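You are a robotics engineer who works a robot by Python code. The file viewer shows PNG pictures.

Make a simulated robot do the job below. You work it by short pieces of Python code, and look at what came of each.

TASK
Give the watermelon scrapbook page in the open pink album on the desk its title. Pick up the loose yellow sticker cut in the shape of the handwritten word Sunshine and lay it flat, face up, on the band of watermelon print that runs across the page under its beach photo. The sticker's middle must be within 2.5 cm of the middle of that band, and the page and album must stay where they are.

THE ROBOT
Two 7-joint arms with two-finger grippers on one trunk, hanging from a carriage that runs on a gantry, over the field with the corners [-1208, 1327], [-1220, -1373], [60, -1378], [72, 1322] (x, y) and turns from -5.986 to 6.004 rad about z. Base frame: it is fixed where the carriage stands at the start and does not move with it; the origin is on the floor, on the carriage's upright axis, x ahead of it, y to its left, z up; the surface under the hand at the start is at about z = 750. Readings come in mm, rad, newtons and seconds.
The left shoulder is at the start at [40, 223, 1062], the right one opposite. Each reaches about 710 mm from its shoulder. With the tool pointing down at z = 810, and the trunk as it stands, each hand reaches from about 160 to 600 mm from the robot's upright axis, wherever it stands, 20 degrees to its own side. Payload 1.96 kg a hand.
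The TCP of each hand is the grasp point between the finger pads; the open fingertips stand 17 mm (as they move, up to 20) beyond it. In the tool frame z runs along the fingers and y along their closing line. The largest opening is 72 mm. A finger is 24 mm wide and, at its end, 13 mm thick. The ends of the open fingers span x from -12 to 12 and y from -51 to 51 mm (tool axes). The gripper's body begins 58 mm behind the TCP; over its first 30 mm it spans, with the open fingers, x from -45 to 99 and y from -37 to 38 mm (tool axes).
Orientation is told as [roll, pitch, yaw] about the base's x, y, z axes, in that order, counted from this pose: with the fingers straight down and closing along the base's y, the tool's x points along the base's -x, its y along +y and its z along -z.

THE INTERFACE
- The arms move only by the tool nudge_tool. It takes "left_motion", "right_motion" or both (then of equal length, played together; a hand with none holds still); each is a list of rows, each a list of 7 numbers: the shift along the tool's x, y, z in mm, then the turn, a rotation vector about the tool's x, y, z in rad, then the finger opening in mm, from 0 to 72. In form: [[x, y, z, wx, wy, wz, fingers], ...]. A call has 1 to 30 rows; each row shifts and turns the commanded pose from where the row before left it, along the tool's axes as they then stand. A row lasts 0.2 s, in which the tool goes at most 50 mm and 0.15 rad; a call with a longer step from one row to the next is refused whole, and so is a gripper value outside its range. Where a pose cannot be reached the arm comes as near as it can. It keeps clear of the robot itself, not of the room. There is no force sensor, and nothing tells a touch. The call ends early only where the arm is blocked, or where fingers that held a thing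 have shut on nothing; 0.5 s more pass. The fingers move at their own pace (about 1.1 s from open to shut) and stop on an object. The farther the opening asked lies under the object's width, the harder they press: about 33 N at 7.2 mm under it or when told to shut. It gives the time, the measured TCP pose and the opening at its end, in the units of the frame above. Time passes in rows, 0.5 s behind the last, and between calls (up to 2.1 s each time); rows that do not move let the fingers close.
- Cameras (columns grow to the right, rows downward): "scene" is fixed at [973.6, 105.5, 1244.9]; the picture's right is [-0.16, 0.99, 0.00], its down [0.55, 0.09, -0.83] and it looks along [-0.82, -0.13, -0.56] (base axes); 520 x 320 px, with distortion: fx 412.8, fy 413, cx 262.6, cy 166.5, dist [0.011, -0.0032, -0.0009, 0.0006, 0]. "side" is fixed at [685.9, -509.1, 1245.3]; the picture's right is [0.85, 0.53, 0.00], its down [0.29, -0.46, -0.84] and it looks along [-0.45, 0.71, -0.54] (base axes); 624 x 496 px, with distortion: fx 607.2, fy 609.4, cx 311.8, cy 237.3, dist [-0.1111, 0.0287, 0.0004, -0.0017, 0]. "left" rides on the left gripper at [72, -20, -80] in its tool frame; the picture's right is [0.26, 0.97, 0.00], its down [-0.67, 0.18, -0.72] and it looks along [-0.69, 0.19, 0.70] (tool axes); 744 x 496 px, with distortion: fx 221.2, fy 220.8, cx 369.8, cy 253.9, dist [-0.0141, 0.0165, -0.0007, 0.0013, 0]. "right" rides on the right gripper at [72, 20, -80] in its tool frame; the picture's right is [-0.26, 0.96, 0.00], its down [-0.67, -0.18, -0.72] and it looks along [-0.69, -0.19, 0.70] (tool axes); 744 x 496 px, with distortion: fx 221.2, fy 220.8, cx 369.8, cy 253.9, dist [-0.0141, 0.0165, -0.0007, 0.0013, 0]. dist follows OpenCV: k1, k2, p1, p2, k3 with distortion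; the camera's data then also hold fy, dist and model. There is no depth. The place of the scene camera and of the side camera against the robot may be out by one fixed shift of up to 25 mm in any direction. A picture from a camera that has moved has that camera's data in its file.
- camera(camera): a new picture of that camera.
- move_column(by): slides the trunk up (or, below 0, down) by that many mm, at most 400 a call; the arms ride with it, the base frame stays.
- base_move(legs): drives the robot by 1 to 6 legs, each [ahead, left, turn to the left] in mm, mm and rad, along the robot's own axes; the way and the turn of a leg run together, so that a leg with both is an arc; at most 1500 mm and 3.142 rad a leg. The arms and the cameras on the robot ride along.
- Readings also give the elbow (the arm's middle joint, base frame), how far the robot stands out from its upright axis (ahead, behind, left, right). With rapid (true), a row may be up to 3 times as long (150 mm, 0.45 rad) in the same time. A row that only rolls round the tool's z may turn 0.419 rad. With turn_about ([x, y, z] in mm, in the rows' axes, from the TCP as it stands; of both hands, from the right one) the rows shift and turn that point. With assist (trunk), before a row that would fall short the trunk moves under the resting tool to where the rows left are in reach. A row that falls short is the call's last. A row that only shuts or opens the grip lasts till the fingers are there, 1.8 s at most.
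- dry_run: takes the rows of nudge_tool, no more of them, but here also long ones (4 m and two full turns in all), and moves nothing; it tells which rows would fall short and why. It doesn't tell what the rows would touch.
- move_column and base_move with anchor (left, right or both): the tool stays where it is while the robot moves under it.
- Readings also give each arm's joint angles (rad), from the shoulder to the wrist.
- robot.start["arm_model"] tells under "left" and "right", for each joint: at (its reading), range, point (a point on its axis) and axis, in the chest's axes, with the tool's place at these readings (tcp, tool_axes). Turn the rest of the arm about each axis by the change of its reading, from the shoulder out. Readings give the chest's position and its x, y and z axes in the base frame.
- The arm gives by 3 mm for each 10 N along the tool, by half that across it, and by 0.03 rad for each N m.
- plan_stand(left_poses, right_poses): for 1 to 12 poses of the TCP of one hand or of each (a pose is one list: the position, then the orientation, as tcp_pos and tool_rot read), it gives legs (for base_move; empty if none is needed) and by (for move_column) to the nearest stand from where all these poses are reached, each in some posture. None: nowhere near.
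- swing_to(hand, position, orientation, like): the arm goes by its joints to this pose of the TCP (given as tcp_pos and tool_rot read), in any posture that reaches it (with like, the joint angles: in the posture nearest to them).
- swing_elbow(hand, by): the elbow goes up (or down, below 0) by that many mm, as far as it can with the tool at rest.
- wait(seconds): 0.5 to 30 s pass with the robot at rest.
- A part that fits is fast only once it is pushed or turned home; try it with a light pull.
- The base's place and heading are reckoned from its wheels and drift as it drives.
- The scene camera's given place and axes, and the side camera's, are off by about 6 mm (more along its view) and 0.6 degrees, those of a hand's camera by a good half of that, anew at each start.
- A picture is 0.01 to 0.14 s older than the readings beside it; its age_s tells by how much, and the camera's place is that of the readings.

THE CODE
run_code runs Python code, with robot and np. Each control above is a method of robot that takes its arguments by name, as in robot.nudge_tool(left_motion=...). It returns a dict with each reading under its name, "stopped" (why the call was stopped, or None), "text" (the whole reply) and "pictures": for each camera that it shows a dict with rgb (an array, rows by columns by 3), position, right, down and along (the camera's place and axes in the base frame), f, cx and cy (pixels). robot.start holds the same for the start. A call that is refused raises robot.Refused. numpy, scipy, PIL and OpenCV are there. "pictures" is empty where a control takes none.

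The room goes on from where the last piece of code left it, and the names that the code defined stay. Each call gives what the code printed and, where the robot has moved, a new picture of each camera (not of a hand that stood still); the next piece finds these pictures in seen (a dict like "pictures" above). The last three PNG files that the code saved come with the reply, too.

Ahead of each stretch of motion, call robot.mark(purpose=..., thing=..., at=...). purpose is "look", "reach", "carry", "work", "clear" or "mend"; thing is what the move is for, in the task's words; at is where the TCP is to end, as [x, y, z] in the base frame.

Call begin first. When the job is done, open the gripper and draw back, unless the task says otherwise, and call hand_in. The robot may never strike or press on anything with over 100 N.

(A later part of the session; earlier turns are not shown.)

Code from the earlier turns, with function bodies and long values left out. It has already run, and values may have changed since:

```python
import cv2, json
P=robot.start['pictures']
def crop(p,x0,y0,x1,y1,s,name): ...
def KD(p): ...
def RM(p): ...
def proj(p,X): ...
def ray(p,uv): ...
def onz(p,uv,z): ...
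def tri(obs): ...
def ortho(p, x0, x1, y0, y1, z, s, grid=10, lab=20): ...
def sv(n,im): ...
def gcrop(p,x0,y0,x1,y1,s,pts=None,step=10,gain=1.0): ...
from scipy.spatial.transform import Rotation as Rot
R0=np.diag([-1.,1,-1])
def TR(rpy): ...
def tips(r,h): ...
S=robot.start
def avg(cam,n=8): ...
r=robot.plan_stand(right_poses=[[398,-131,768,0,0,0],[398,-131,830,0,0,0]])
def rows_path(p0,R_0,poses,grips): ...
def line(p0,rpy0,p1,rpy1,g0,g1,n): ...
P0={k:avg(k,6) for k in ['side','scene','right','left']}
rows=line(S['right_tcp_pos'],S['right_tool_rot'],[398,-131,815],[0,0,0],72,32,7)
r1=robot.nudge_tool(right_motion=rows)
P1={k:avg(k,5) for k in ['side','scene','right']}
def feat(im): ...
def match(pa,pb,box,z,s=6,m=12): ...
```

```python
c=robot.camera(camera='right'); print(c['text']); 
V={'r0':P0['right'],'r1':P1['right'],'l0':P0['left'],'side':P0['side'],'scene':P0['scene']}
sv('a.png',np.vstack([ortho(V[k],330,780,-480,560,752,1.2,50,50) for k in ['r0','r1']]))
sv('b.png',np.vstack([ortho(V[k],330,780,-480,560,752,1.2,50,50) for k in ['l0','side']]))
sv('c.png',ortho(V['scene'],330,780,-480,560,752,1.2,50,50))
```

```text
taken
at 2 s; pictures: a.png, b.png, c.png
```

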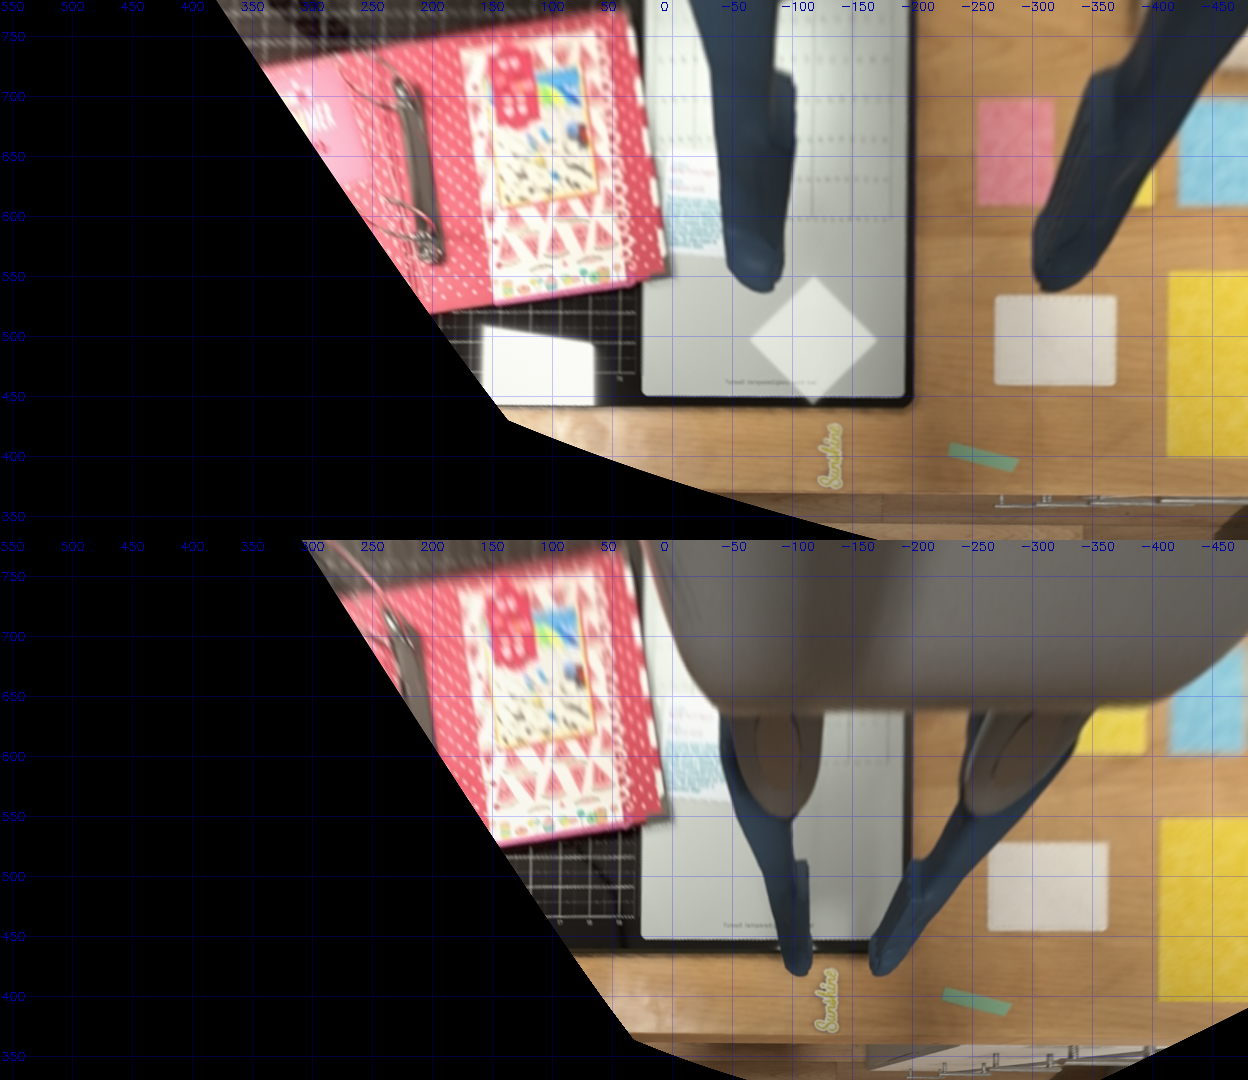

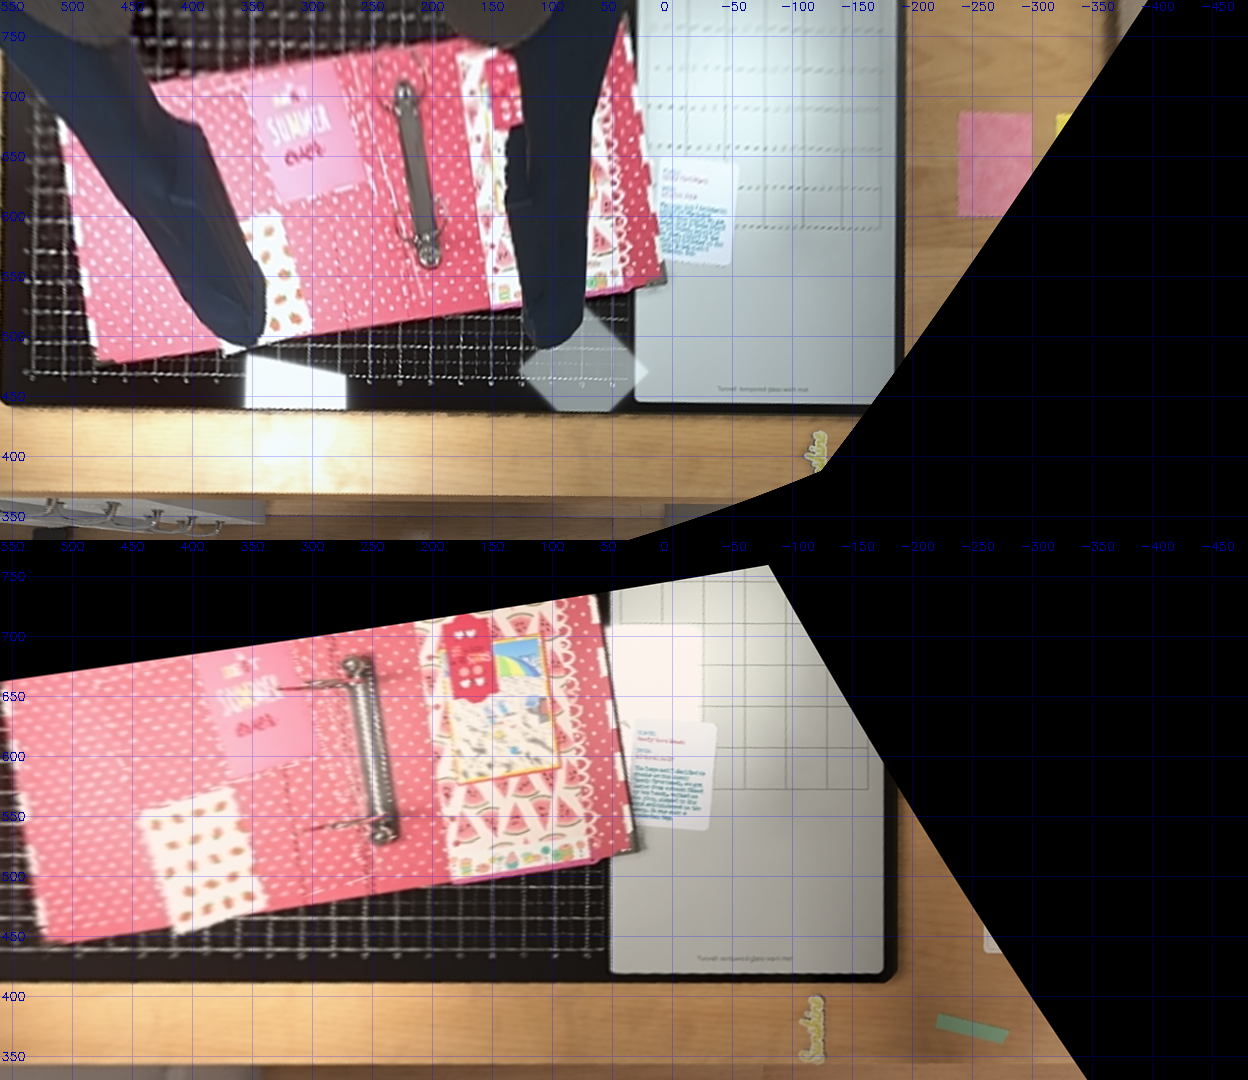

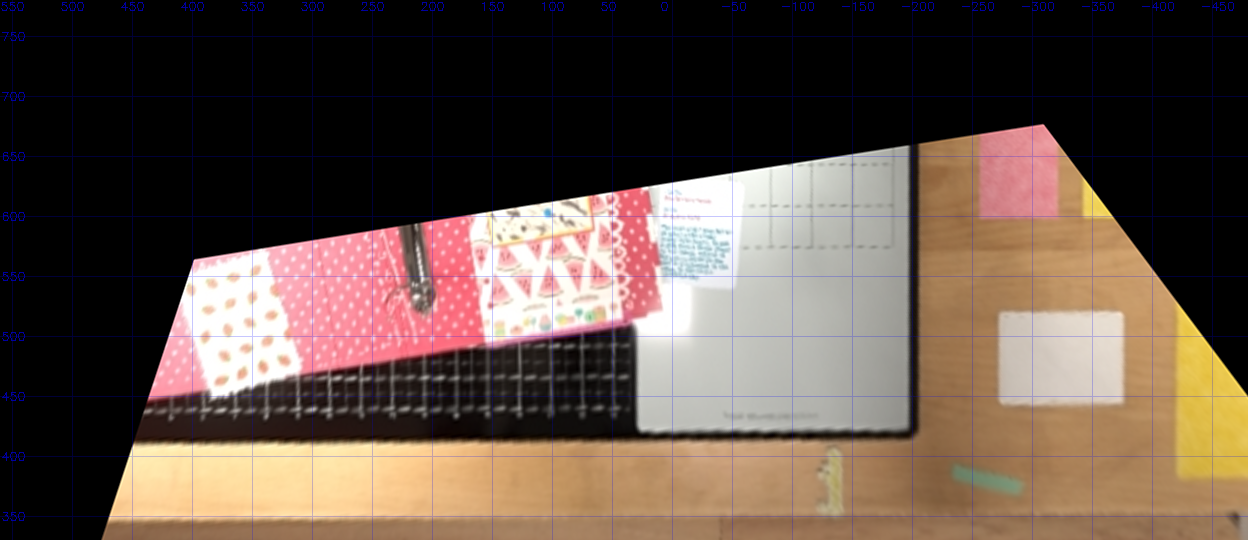

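```python
from scipy.optimize import least_squares
# name: (plane, half size, {view:(x,y) rough in that view's ortho at z=752}) ; first view = reference
F={
'stk':('stk',(30,14),{'r1':(397,-129),'r0':(400.5,-132),'side':(372,-116),'scene':(376,-132)}),
'stk2':('stk',(14,12),{'r1':(411,-129),'r0':(415,-132),'side':(386,-116),'l0':(408,-121),'scene':(391,-132)}),
'tape':('desk',(16,34),{'r1':(395,-254),'r0':(399,-259),'side':(373,-249),'scene':(380,-263)}),
'w1':('desk',(12,12),{'r0':(459,-268),'r1':(454,-263),'scene':(444,-272)}),
'w2':('desk',(12,12),{'r0':(459,-370),'r1':(454,-363),'scene':(443,-376)}),
'w3':('desk',(12,12),{'r0':(534,-370),'r1':(528,-363),'scene':(521,-376)}),
'w4':('desk',(10,10),{'r0':(534,-268),'r1':(528,-263),'scene':(521,-272)}),
'y1':('desk',(12,12),{'r0':(400,-412),'r1':(396,-405),'scene':(382,-420)}),
'p1':('desk',(12,12),{'r0':(609,-255),'l0':(601,-238),'scene':(599,-256)}),
'p2':('desk',(12,12),{'r0':(697,-255),'l0':(687,-238)}),
'm1':('mat',(7,7),{'r0':(451,24),'r1':(448,25),'l0':(446,30),'side':(420,51),'scene':(422,29)}),
'm2':('mat',(6,6),{'r0':(451,-192),'side':(421,-173),'scene':(423,-195)}),
'pg1':('page',(20,25),{'side':(545,150),'r0':(575,118),'r1':(573,120),'scene':(544,126)}),
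'pg2':('page',(20,14),{'side':(545,82),'r0':(574,50),'r1':(571,52),'scene':(544,55),'l0':(570,55)}),
'pg3':('page',(20,25),{'side':(675,150),'r0':(698,117),'r1':(697,119)}),
'pg4':('page',(18,12),{'side':(520,180),'r0':(552,146),'scene':(518,154),'l0':(550,148)}),
'c1':('alb',(14,14),{'side':(478,345),'l0':(512,310),'scene':(476,318)}),
'c2':('alb',(25,25),{'side':(635,350),'l0':(660,311)}),
'c3':('alb',(12,12),{'side':(448,520),'l0':(480,480)}),
}
def feat2(im,s):
    f=im.astype(np.float32); g=np.log(f+20)
    a=np.dstack([g[...,1]-g[...,0],g[...,2]-g[...,0],0.5*g[...,1]])
    return cv2.GaussianBlur(a,(0,0),0.7*s)
def pm(pa,Xa,pb,Xb,h,m=5,s=8):
    A=feat2(ortho(pa,Xa[0]-h[0]-3,Xa[0]+h[0]+3,Xa[1]-h[1]-3,Xa[1]+h[1]+3,Xa[2],s,0),s)[3*s:3*s+2*h[0]*s,3*s:3*s+2*h[1]*s]
    B=feat2(ortho(pb,Xb[0]-h[0]-m,Xb[0]+h[0]+m,Xb[1]-h[1]-m,Xb[1]+h[1]+m,Xb[2],s,0),s)
    c=cv2.matchTemplate(B,np.ascontiguousarray(A),cv2.TM_CCOEFF_NORMED); i,j=np.unravel_index(c.argmax(),c.shape)
    d=np.array([-(i/s-m),-(j/s-m),0]); return np.array(Xb)+d,d,c.max()
OBS=[]
for n,(pl,h,o) in F.items():
    ks=list(o); Xa=[*o[ks[0]],752]; OBS.append((n,ks[0],proj(V[ks[0]],Xa)[0]))
    for k in ks[1:]:
        X,d,c=pm(V[ks[0]],Xa,V[k],[*o[k],752],h); OBS.append((n,k,proj(V[k],X)[0])); print(n,k,d[:2],round(float(c),2))
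```

```text
stk r0 [ 0.125 -0.125] 0.95
stk side [ 0.375 -1.   ] 0.86
stk scene [2.125 0.125] 0.82
stk2 r0 [-0.125 -0.125] 0.97
stk2 side [ 1.25  -0.875] 0.89
stk2 l0 [0.875 1.375] 0.88
stk2 scene [1.875 0.125] 0.83
tape r0 [-0.25 -0.5 ] 1.0
tape side [-0.375 -1.625] 0.99
tape scene [-0.125 -0.25 ] 0.96
w1 r1 [-0.125  0.625] 1.0
w1 scene [-1.5    0.125] 0.99
w2 r1 [ 0.625 -0.125] 1.0
w2 scene [ 0.25  -0.875] 0.99
w3 r1 [ 0.5   -0.375] 1.0
w3 scene [-0.5    0.375] 1.0
w4 r1 [-5. -5.] -0.04
w4 scene [-0.375  1.125] 1.0
y1 r1 [0.5  0.25] 1.0
y1 scene [ 1.5  -0.75] 0.96
p1 l0 [-1.25 -0.5 ] 0.98
p1 scene [-0.625 -0.75 ] 0.99
p2 l0 [-1.125 -0.875] 0.99
m1 r1 [-0.   -0.25] 1.0
m1 l0 [-0. -0.] 0.98
m1 side [ 0.125 -0.125] 0.98
m1 scene [-0.375 -0.375] 0.88
m2 side [ 0.125 -1.125] 0.98
m2 scene [ 1.125 -0.75 ] 0.91
pg1 r0 [ 0.75 -1.75] 0.97
pg1 r1 [ 1.5   -1.625] 0.96
pg1 scene [-1.125 -3.625] 0.98
pg2 r0 [1.75 1.5 ] 0.96
pg2 r1 [4.   1.75] 0.95
pg2 scene [-0.625 -0.375] 0.98
pg2 l0 [ 0.75  -1.375] 0.94
pg3 r0 [ 3.    -2.625] 0.97
pg3 r1 [ 3.5   -2.375] 0.96
pg4 r0 [-0.125 -1.5  ] 0.97
pg4 scene [ 0.125 -2.   ] 0.97
pg4 l0 [-2.   -0.75] 0.97
c1 l0 [-3.875 -4.375] 0.86
c1 scene [-0.75  -2.625] 0.85
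c2 l0 [ 1.25 -1.5 ] 0.95
c3 l0 [-1.75  -3.125] 0.77
at 2 s; pictures: none, as the robot has not moved
```

```python
OBS=[o for o in OBS if not (o[0]=='w4' and o[1]=='r1') and o[0] not in('c1','c3')]
def corr(p,x,hand):
    q=dict(p); R=RM(p)
    q['position']=p['position']+(x[:3]@R if hand else x[:3])
    R2=Rot.from_rotvec(x[3:6]).as_matrix()@R
    q['right'],q['down'],q['along']=R2; return q
Rc={'right':RM(P0['right'])@TR(S['right_tool_rot'])}
def tcp_from_cam(p):
    Rt=RM(p).T@Rc['right']; off=TR(S['right_tool_rot']).T@(P['right']['position']-np.array(S['right_tcp_pos']))
    return p['position']-Rt@off,Rt
print(tcp_from_cam(P0['right'])[0],tcp_from_cam(P1['right'])[0],tcp_from_cam(seen['right'])[0], Rot.from_matrix(tcp_from_cam(P1['right'])[1]@R0).as_euler('xyz'))
poses={'R0':(np.array(S['right_tcp_pos']),TR(S['right_tool_rot'])),'L0':(np.array(S['left_tcp_pos']),TR(S['left_tool_rot'])),'R1':tcp_from_cam(P1['right'])}
G=[('o',-1,'R0','scene',(127,114.5)),('o',1,'R0','scene',(180,117.5)),('o',-1,'L0','scene',(348.5,109)),('o',1,'L0','scene',(406,112.5)),
('o',-1,'R0','side',(229.5,271)),('o',1,'R0','side',(288.5,224)),('o',-1,'L0','side',(373.5,115)),('o',1,'L0','side',(402,95.5)),
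('h',-1,'R1','scene',(171.3,175)),('h',1,'R1','scene',(197.8,178)),('h',-1,'R1','side',(247,346)),('h',1,'R1','side',(273.5,320)),
('led',1,'R0','side',(220,179.3)),('led',1,'R1','side',(227.2,285)),('led',1,'L0','side',(373.9,49.9)),
('d',-1,'R0','r0',(300.5,333.5)),('d',1,'R0','r0',(443,314.5)),('d',-1,'L0','l0',(307.5,311)),('d',1,'L0','l0',(451,329.5)),
('o',-1,'R0','r0',(298,250)),('o',1,'R0','r0',(455,218)),('o',-1,'L0','l0',(291,213)),('o',1,'L0','l0',(448,246)),('h',-1,'R1','r1',(329,238)),('h',1,'R1','r1',(416,222))]
names=sorted({o[0] for o in OBS}); planes=['desk','stk','mat','page','alb']; gn=['o','h','led','d']
g0={'o':[0,44.5,9],'h':[0,22,12],'led':[0,-37,-70],'d':[12,27,-52]}
def cams(x):
    sh=x[24:27]
    return {'r0':corr(V['r0'],x[0:6],1),'r1':corr(V['r1'],x[0:6]+x[27:33],1),'l0':corr(V['l0'],x[6:12],1),'side':corr(V['side'],x[12:18]+np.r_[sh,0,0,0],0),'scene':corr(V['scene'],x[18:24]+np.r_[sh,0,0,0],0)}
def res(x,verbose=False):
    C=cams(x); z=dict(zip(planes,x[33:38])); g=dict(zip(gn,x[38:50].reshape(4,3))); XY=dict(zip(names,x[50:].reshape(-1,2))); out=[]
    for n,k,uv in OBS:
        e=(proj(C[k],[*XY[n],z[F[n][0]]])[0]-uv); out+=list(e/0.35)
        if verbose and np.abs(e).max()>0.5: print(n,k,e.round(2))
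    for n,sg,ps,k,uv in G:
        t,R=poses[ps]; e=proj(C[k],t+R@(g[n]*[1,sg,1]))[0]-uv
        out+=list(e/({'led':0.6,'d':0.8}.get(n,1.0 if k in('side','scene') else np.array([1.5,4]))))
        if verbose: print(n,sg,ps,k,e.round(2))
    sg=np.r_[[2.5]*3,[.005]*3,[2.5]*3,[.005]*3,[6]*3,[.008]*3,[6]*3,[.008]*3,[15]*3,[.5]*3,[.002]*3]
    out+=list(x[:33]/sg); out+=list((g['o']-g0['o'])/[.3,1,1.5]); out+=list((g['h']-g0['h'])/[.3,3,1.5]); out+=list((g['led']-g0['led'])/20); out+=list((g['d']-g0['d'])/10)
    return np.array(out)
x0=np.r_[np.zeros(33),[750,752,755,760,760],np.ravel([g0[n] for n in gn]),np.ravel([list(F[n][2].values())[0] for n in names])].astype(float)
sol=least_squares(res,x0,loss='soft_l1',x_scale='jac'); X=sol.x; res(X,True)
sd=np.sqrt(np.diag(np.linalg.inv(sol.jac.T@sol.jac)))
np.set_printoptions(suppress=True,precision=3,linewidth=150)
print(X[:24].reshape(4,6),X[24:33]); print('z',X[33:38],sd[33:38]); print(X[38:50].reshape(4,3))
print(dict(zip(names,X[50:].reshape(-1,2).round(1).tolist())))
C=cams(X)
sv('a.png',np.hstack([ortho(C[k],355,450,-160,-100,X[34],6,5,10) for k in ['r0','r1','side','scene']]))
sv('b.png',np.hstack([ortho(C[k],500,760,-10,190,X[36],3,10,20) for k in ['r0','side']]))
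```

```text
[ 426.7 -159.   946.3] [ 397.15974559 -130.21307078  813.98996471] [ 397.15974559 -130.21307078  813.98996471] [-0.00011051  0.00242632  0.00167471]
o -1 R0 scene [-0.69 -0.46]
o 1 R0 scene [0.17 0.21]
o -1 L0 scene [-0.73 -0.26]
o 1 L0 scene [ 0.79 -0.16]
o -1 R0 side [-0.34  0.19]
o 1 R0 side [ 0.13 -0.47]
o -1 L0 side [-0.24 -0.01]
o 1 L0 side [ 0.74 -0.6 ]
h -1 R1 scene [1.02 0.89]
h 1 R1 scene [0.91 0.19]
h -1 R1 side [-0.62 -0.65]
h 1 R1 side [ 0.33 -1.15]
led 1 R0 side [ 0.16 -0.05]
led 1 R1 side [-0.02  0.15]
led 1 L0 side [-0.22 -0.11]
d -1 R0 r0 [-0.13  0.29]
d 1 R0 r0 [-0.13 -0.05]
d -1 L0 l0 [-0.02 -0.78]
d 1 L0 l0 [-0.19  0.5 ]
o -1 R0 r0 [ 0.94 -0.73]
o 1 R0 r0 [-0.91 -1.7 ]
o -1 L0 l0 [ 0.37 -0.68]
o 1 L0 l0 [-0.79 -0.14]
h -1 R1 r1 [ 1.95 -0.76]
h 1 R1 r1 [ 0.08 -3.22]
[[-1.169 -0.36  -5.111 -0.007 -0.009 -0.004]
 [-1.158  1.437 -3.572  0.     0.002  0.004]
 [ 6.845  2.004 -0.369 -0.    -0.    -0.004]
 [-3.918 -2.752 -1.324 -0.002 -0.006 -0.006]] [  8.967  -3.88  -14.386  -0.347   1.184   0.072   0.003  -0.     -0.   ]
z [748.946 750.395 755.597 759.815 760.746] [1.351 1.296 1.279 1.3   1.56 ]
[[  0.016  44.183   9.891]
 [ -0.046  24.619  12.379]
 [  7.274 -36.598 -69.809]
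 [  9.073  25.101 -48.216]]
{'c2': [654.0, 304.9], 'm1': [445.6, 27.8], 'm2': [445.9, -188.4], 'p1': [608.5, -253.0], 'p2': [696.9, -252.9], 'pg1': [567.5, 117.3], 'pg2': [567.2, 52.7], 'pg3': [691.5, 115.8], 'pg4': [544.0, 145.6], 'stk': [396.2, -128.7], 'stk2': [410.8, -128.6], 'tape': [394.7, -258.4], 'w1': [455.9, -266.8], 'w2': [455.9, -369.5], 'w3': [531.5, -368.9], 'w4': [532.2, -266.5], 'y1': [396.3, -412.2]}
at 2 s; pictures: a.png, b.png
```

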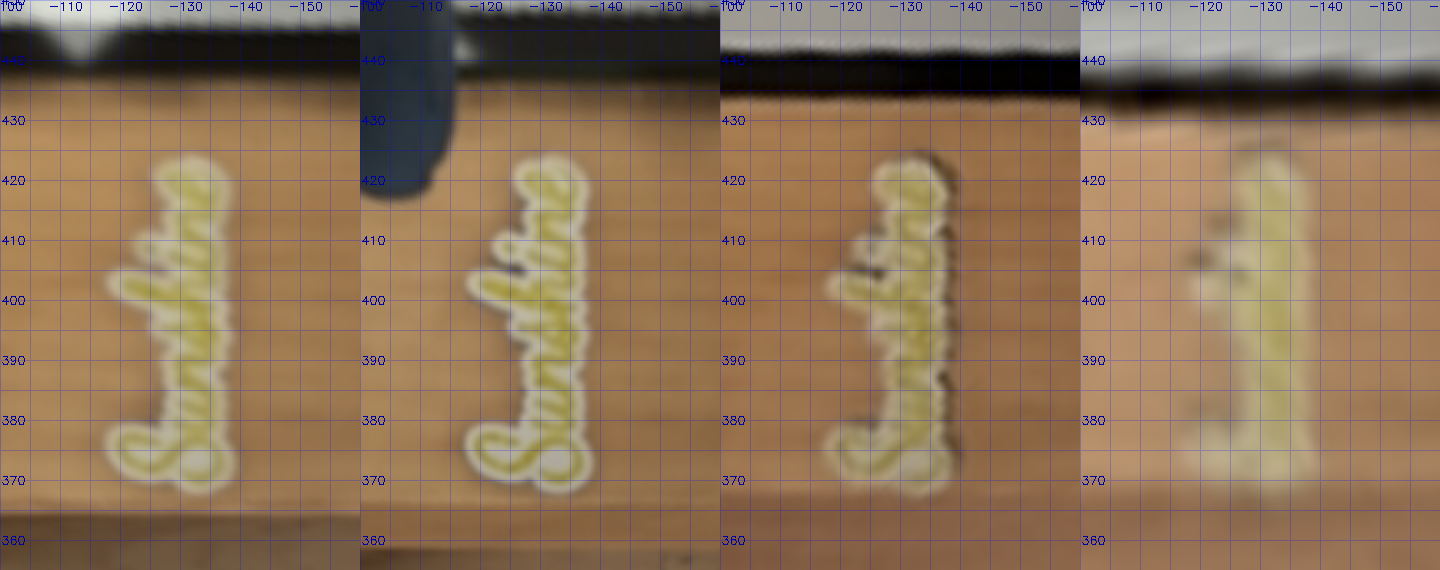

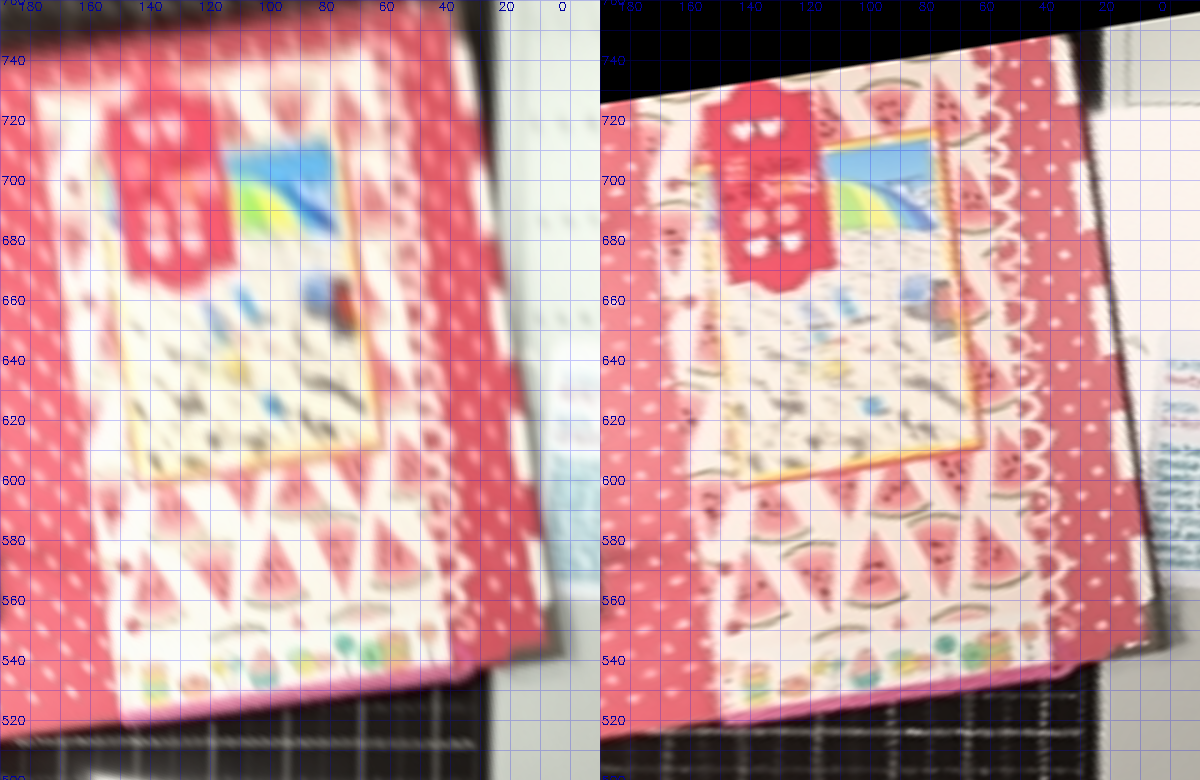

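```python
cmd_p=np.array([398,-131,815.]); cmd_r=np.zeros(3)
def go(p,rpy,g,n,**kw):
    global cmd_p,cmd_r
    rows=line(cmd_p,cmd_r,p,rpy,g,g,n)
    r=robot.nudge_tool(right_motion=rows,**kw)
    cmd_p=np.array(p,float);cmd_r=np.array(rpy,float)
    print(r['stopped'],r['right_tcp_pos'],r['right_tool_rot'],r['right_grip_width'],r['right_joint angles'],r['chest position']); return r
def cal(Q):
    o={}
    for k,p in Q.items():
        o[k]={'right':lambda:corr(p,X[0:6],1),'left':lambda:corr(p,X[6:12],1),'side':lambda:corr(p,X[12:18]+np.r_[X[24:27],0,0,0],0),'scene':lambda:corr(p,X[18:24]+np.r_[X[24:27],0,0,0],0)}[k]()
    return o
def look(n=5):
    Q={k:avg(k,n) for k in ['side','scene','right']}; print('tcp by cam',tcp_from_cam(Q['right'])[0]); return cal(Q)
robot.mark(purpose='reach',thing='yellow Sunshine sticker',at=[399,-128,769])
r2=go([399,-128,773],[0,0,0],32,5)
P2=look()
def show(Q):
    sv('a.png',gcrop(Q['right'],290,140,460,300,6,step=20,gain=1.3))
    sv('b.png',np.hstack([gcrop(Q['side'],220,320,310,405,9,gain=1.4),gcrop(Q['scene'],155,155,225,225,11,gain=1.2)]))
show(P2)
```

```text
None [398.2, -130.2, 772.9] [0.001, 0.002, 0.002] 32.0 [2.149, -0.089, 0.291, 1.73, 0.215, -0.419, 0.147] [1.0, -0.1, 1062.3]
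tcp by cam [ 397.495 -128.053  772.441]
Traceback (most recent call last):
  File "code10", line 22, in <module>
    show(P2)
    ~~~~^^^^
  File "code10", line 21, in show
    sv('b.png',np.hstack([gcrop(Q['side'],220,320,310,405,9,gain=1.4),gcrop(Q['scene'],155,155,225,225,11,gain=1.2)]))
               ~~~~~~~~~^^^^^^^^^^^^^^^^^^^^^^^^^^^^^^^^^^^^^^^^^^^^^^^^^^^^^^^^^^^^^^^^^^^^^^^^^^^^^^^^^^^^^^^^^^^^^
ValueError: all the input array dimensions except for the concatenation axis must match exactly, but along dimension 0, the array at index 0 has size 765 and the array at index 1 has size 770
at 3 s; pictures: scene, right, side, a.png
```

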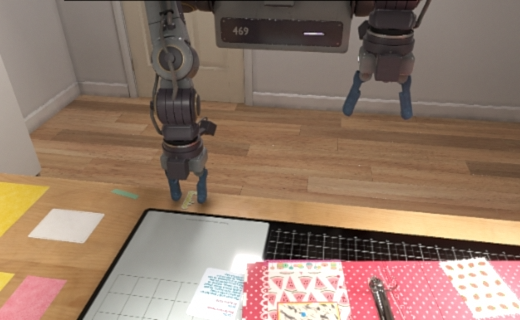

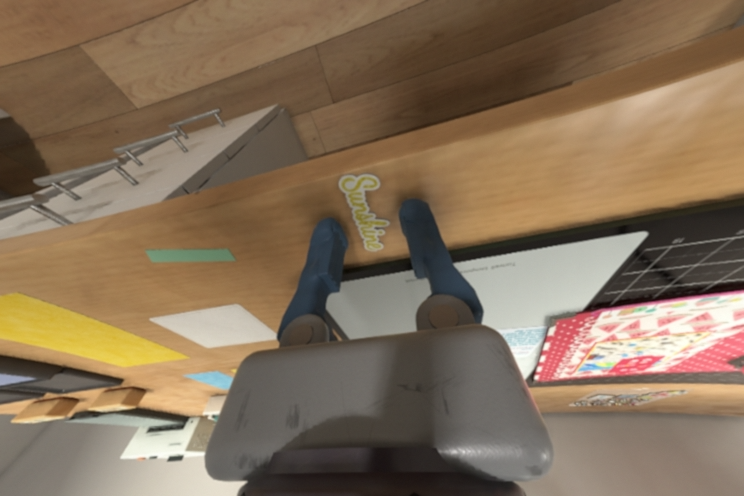

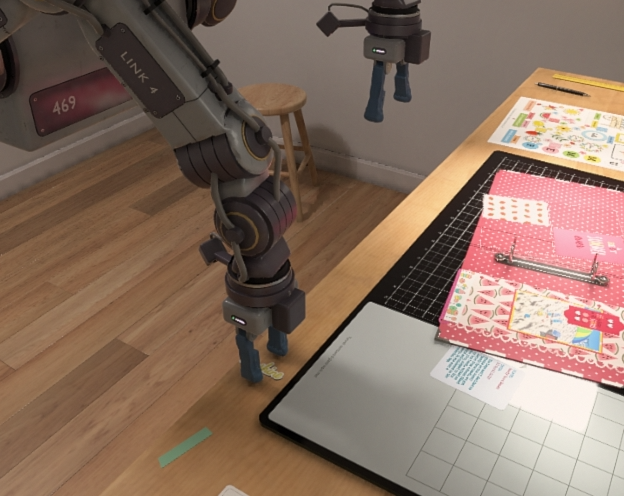

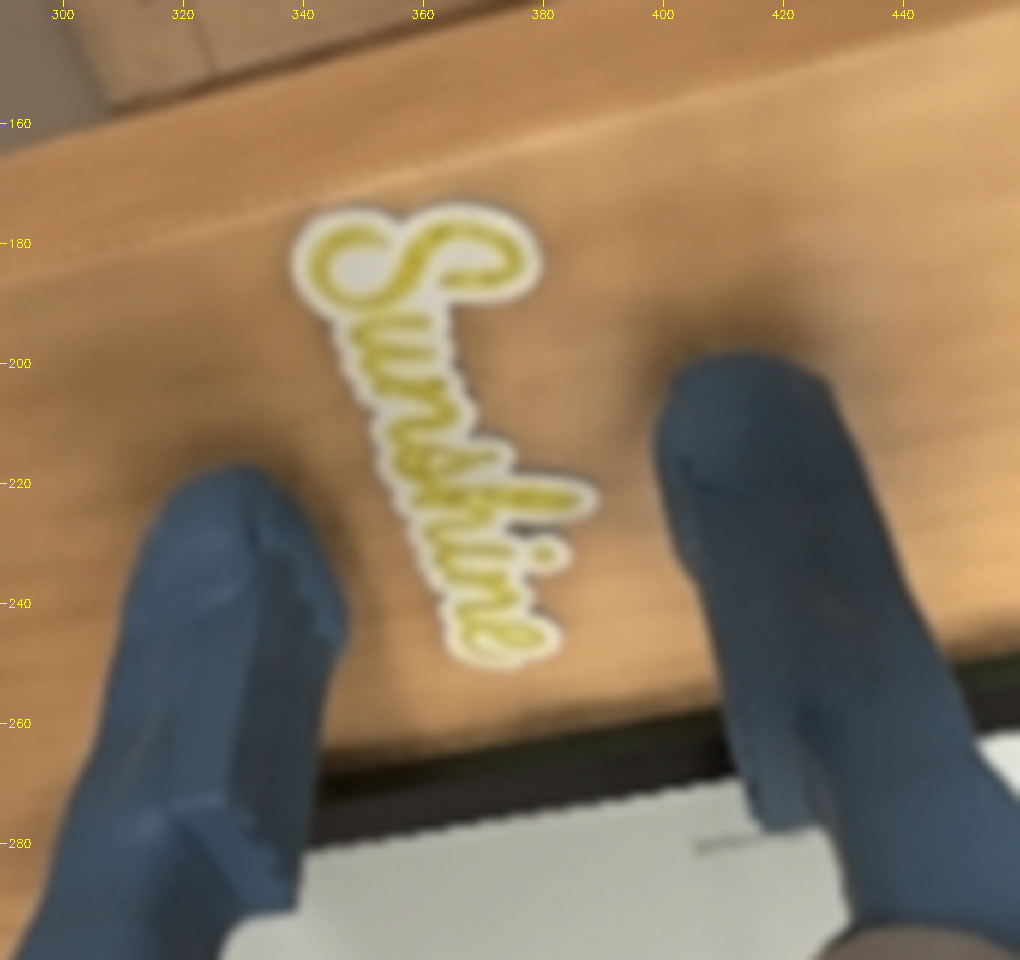

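```python
def show(Q):
    sv('a.png',gcrop(Q['right'],290,140,460,300,6,step=20,gain=1.3))
    sv('b.png',np.hstack([gcrop(Q['side'],220,325,300,402,10,gain=1.4),gcrop(Q['scene'],155,155,225,225,11,gain=1.2)]))
PT=[([396,-128,750.4],(28,11)),([394.7,-258.4,749],(16,34)),([455.9,-266.8,749],(12,12)),([455.9,-369.5,749],(12,12)),([396.3,-412.2,749],(12,10)),([445.6,27.8,755.6],(7,7)),([567,90,760],(25,40)),([531,-369,749],(14,14))]
def handshift(Qa,Qb,skip=()):
    pa,pb=Qa['right'],Qb['right']; pts=[];uv=[]
    for i,(Xw,h) in enumerate(PT):
        if i in skip: continue
        Xb,d,c=pm(pa,Xw,pb,Xw,h,m=10,s=8)
        if c>0.85: pts.append(Xw); uv.append(proj(pb,Xb)[0])
    pts=np.array(pts);uv=np.array(uv); tip=np.array([398,-128,752.5])
    def f(x):
        Rr=Rot.from_rotvec(x[3:]).as_matrix()
        return np.r_[(proj(pa,(pts-tip-x[:3])@Rr+tip)-uv).ravel()/0.15,x[3:]/0.01]
    s=least_squares(f,np.zeros(6),x_scale='jac'); return s.x,len(pts),np.abs(s.fun).max()*.15
r3=go([399,-128,768],[0,0,0],32,3)
P3=look(); show(P3); print(handshift(P2,P3))
```

```text
None [398.1, -128.7, 770.1] [0.001, 0.002, 0.002] 32.0 [2.136, -0.091, 0.29, 1.726, 0.213, -0.414, 0.145] [1.0, -0.2, 1062.4]
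tcp by cam [ 397.925 -128.356  769.368]
(array([-0.566,  0.571, -2.88 , -0.002, -0.   , -0.003]), 8, np.float64(1.7621121867689455))
at 4 s; pictures: scene, right, side, a.png, b.png
```

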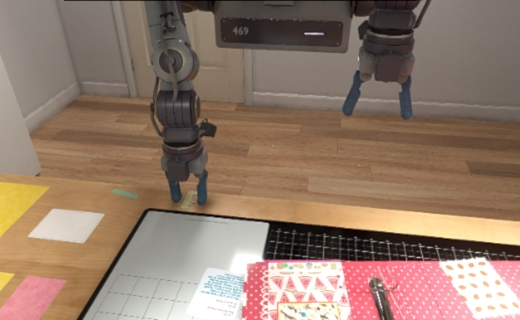

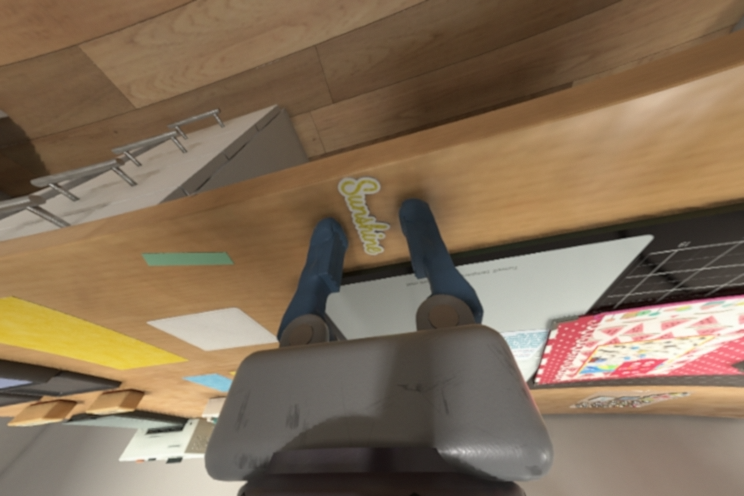

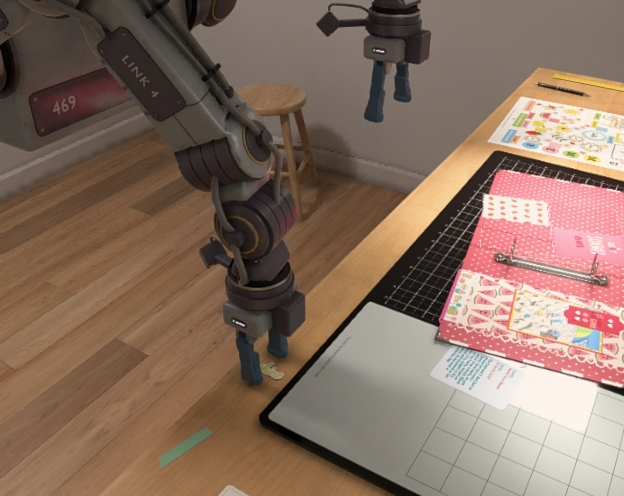

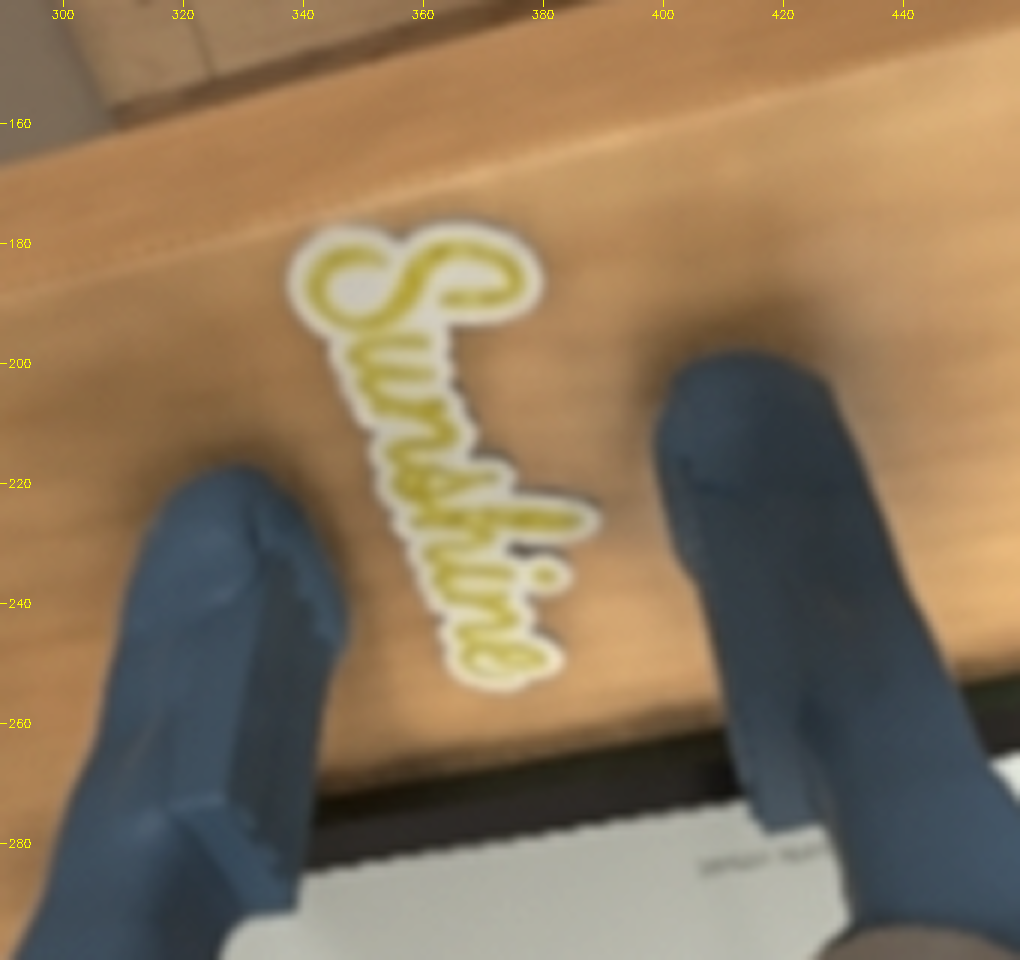

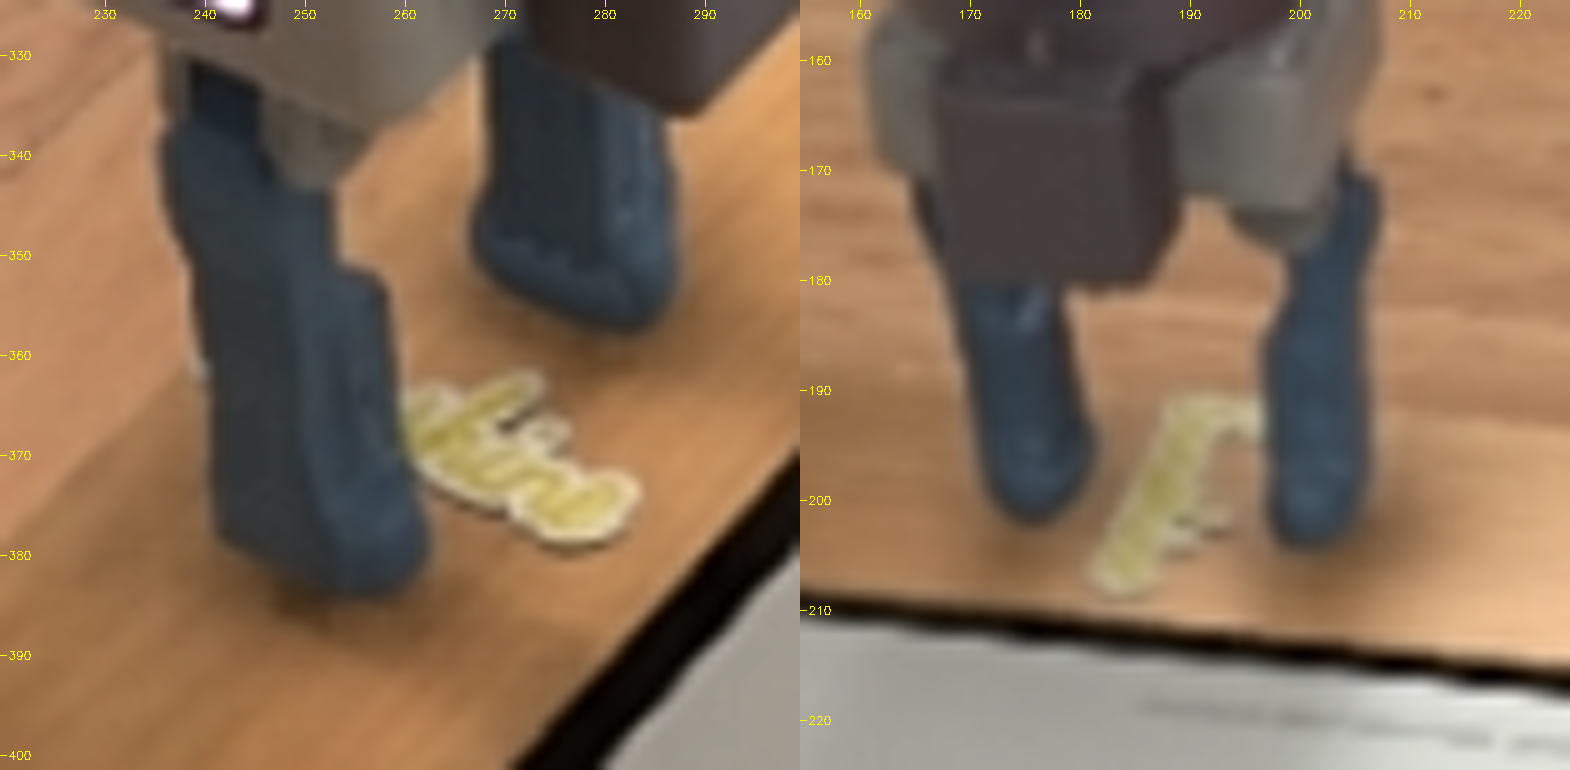

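```python
def grip(gs):
    r=robot.nudge_tool(right_motion=[[0,0,0,0,0,0,float(g)] for g in gs])
    print(r['stopped'],r['right_tcp_pos'],r['right_tool_rot'],r['right_grip_width']); return r
r4=grip([27,22,18,14])
P4=look(); show(P4); print(handshift(P3,P4,skip=(0,)))
```

```text
None [399.5, -124.9, 769.4] [0.004, 0.0, -0.001] 26.9
tcp by cam [ 398.297 -128.439  768.916]
(array([ 0.307,  1.201, -0.299, -0.001,  0.002, -0.002]), 7, np.float64(0.943983751848009))
at 7 s; pictures: scene, right, side, a.png, b.png
```

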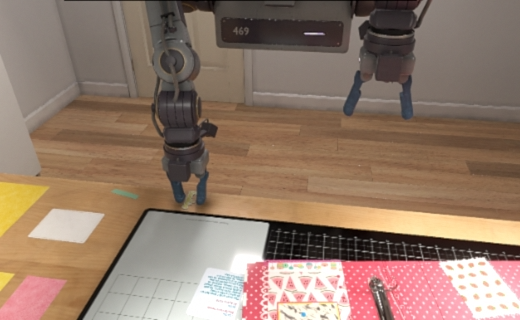

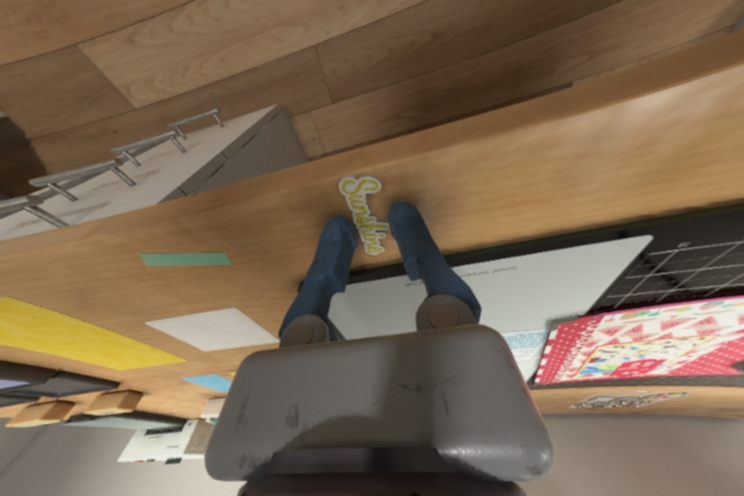

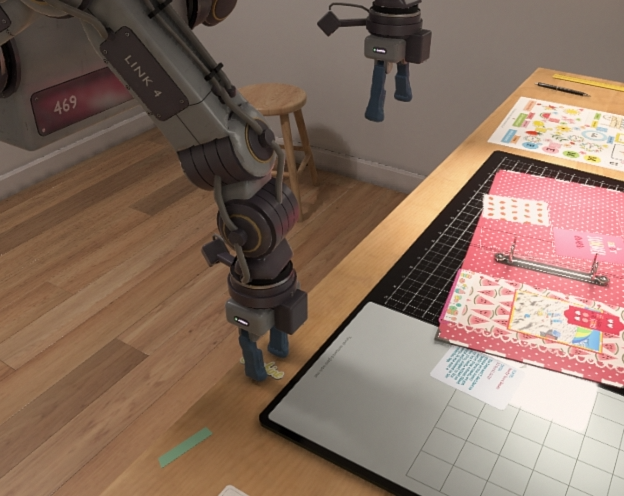

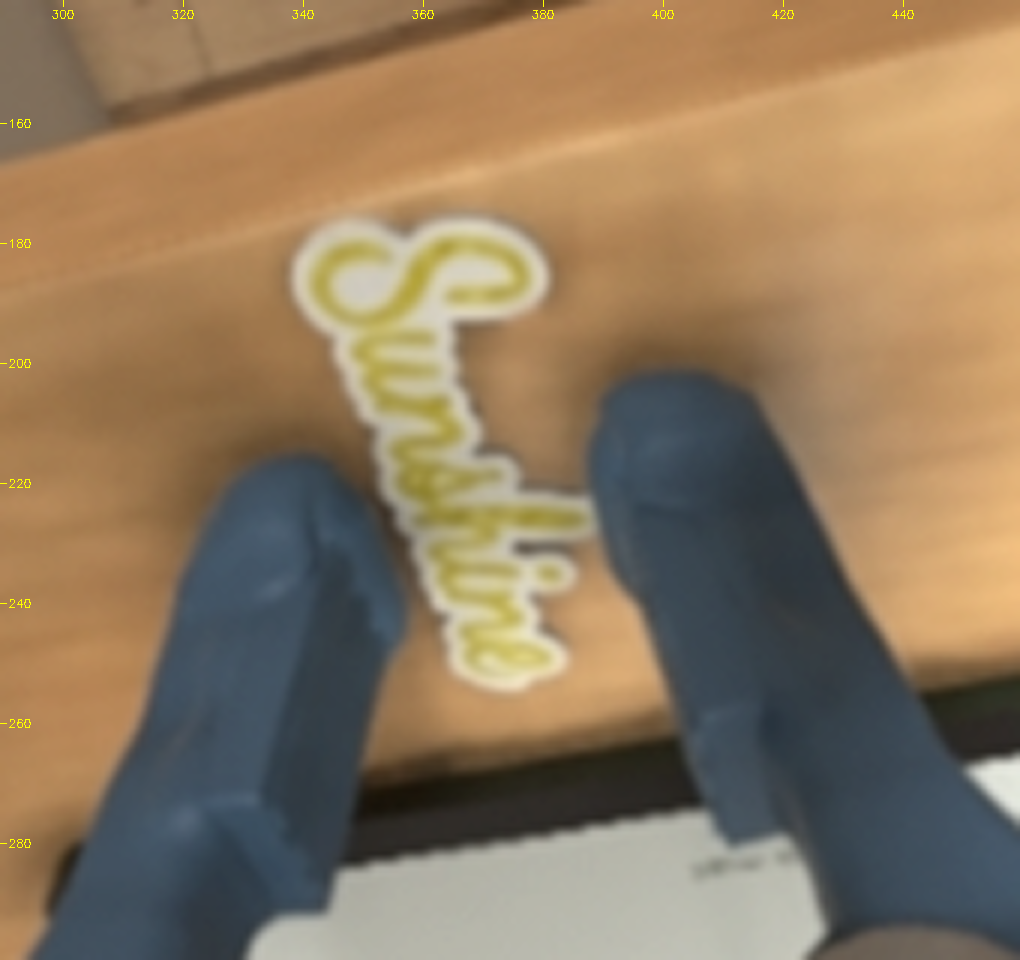

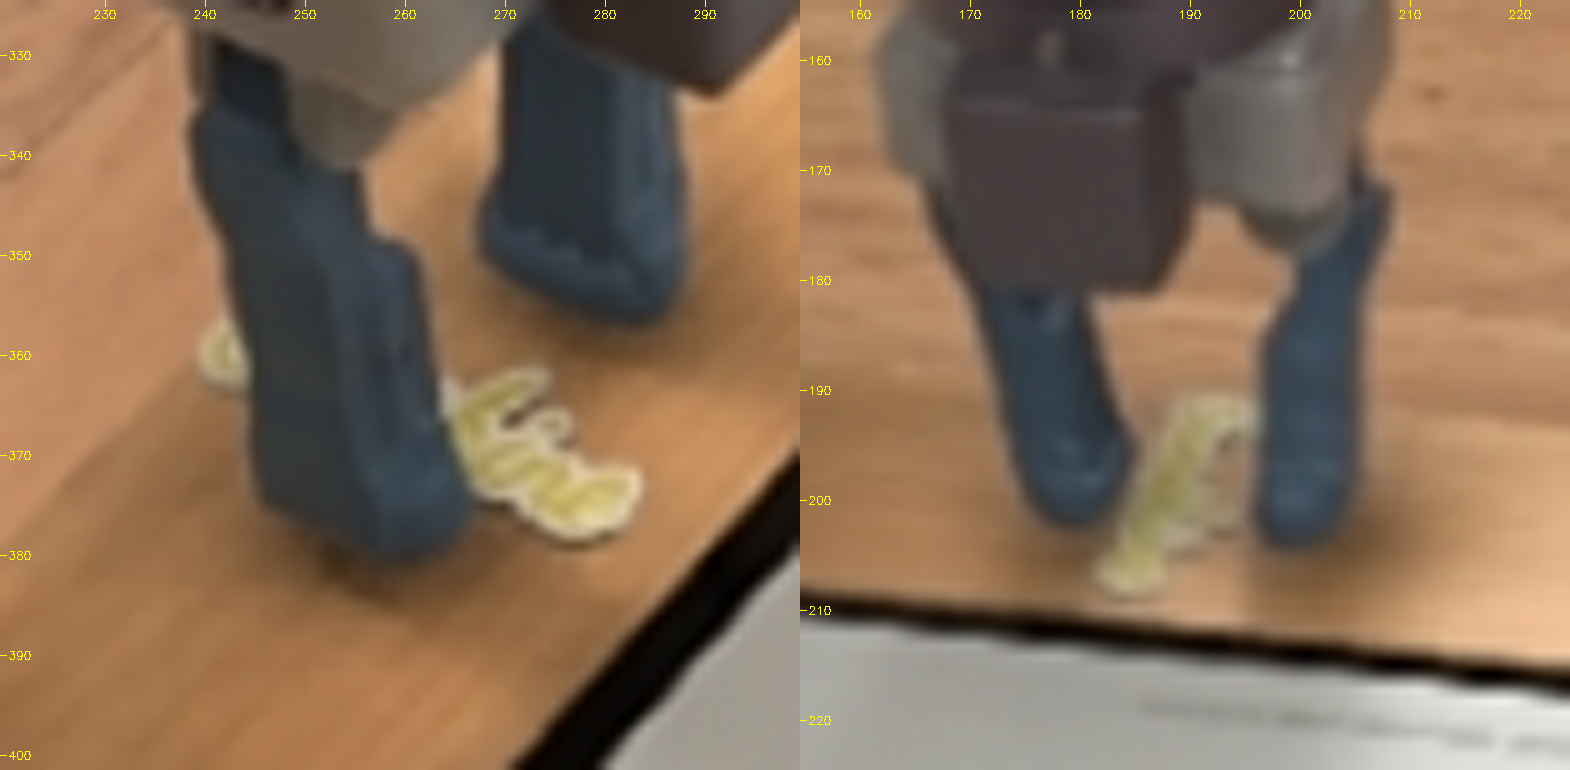

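```python
r=robot.wait(seconds=0.5); print(r['text'])
P4=look(); show(P4)
sv('c.png',np.hstack([ortho(Q['right'],355,450,-165,-90,751,7,5,10) for Q in [P3,P4]]))
```

```text
time_s: 8.0
left_tcp_pos: [382.6, 185.5, 957.6]
left_tool_rot: [0.001, -0.001, -0.001]
left_grip_width: 71.9
left_joint angles: [2.758, 0.024, 0.173, 1.923, 0.129, -0.838, 0.056]
left_elbow: [162.8, 226.1, 1293.0]
right_tcp_pos: [399.0, -129.3, 769.0]
right_tool_rot: [-0.001, 0.0, -0.001]
right_grip_width: 14.0
right_joint angles: [2.133, -0.091, 0.288, 1.723, 0.213, -0.414, 0.145]
right_elbow: [273.5, -191.6, 1176.0]
trunk travel left (down, up): [-465.0, 375.0]
robot x, y, heading: [-1.6, -0.8, 0.002]
stands out: [444.0, 94.0, 276.0, 278.0]
chest position: [0.4, 0.6, 1061.9]
chest axes: [[1.0, -0.0001, 0.0001], [0.0001, 1.0, -0.0002], [-0.0001, 0.0002, 1.0]]
tcp by cam [ 398.475 -129.288  769.168]
at 8 s; pictures: scene, right, side, a.png, b.png, c.png
```

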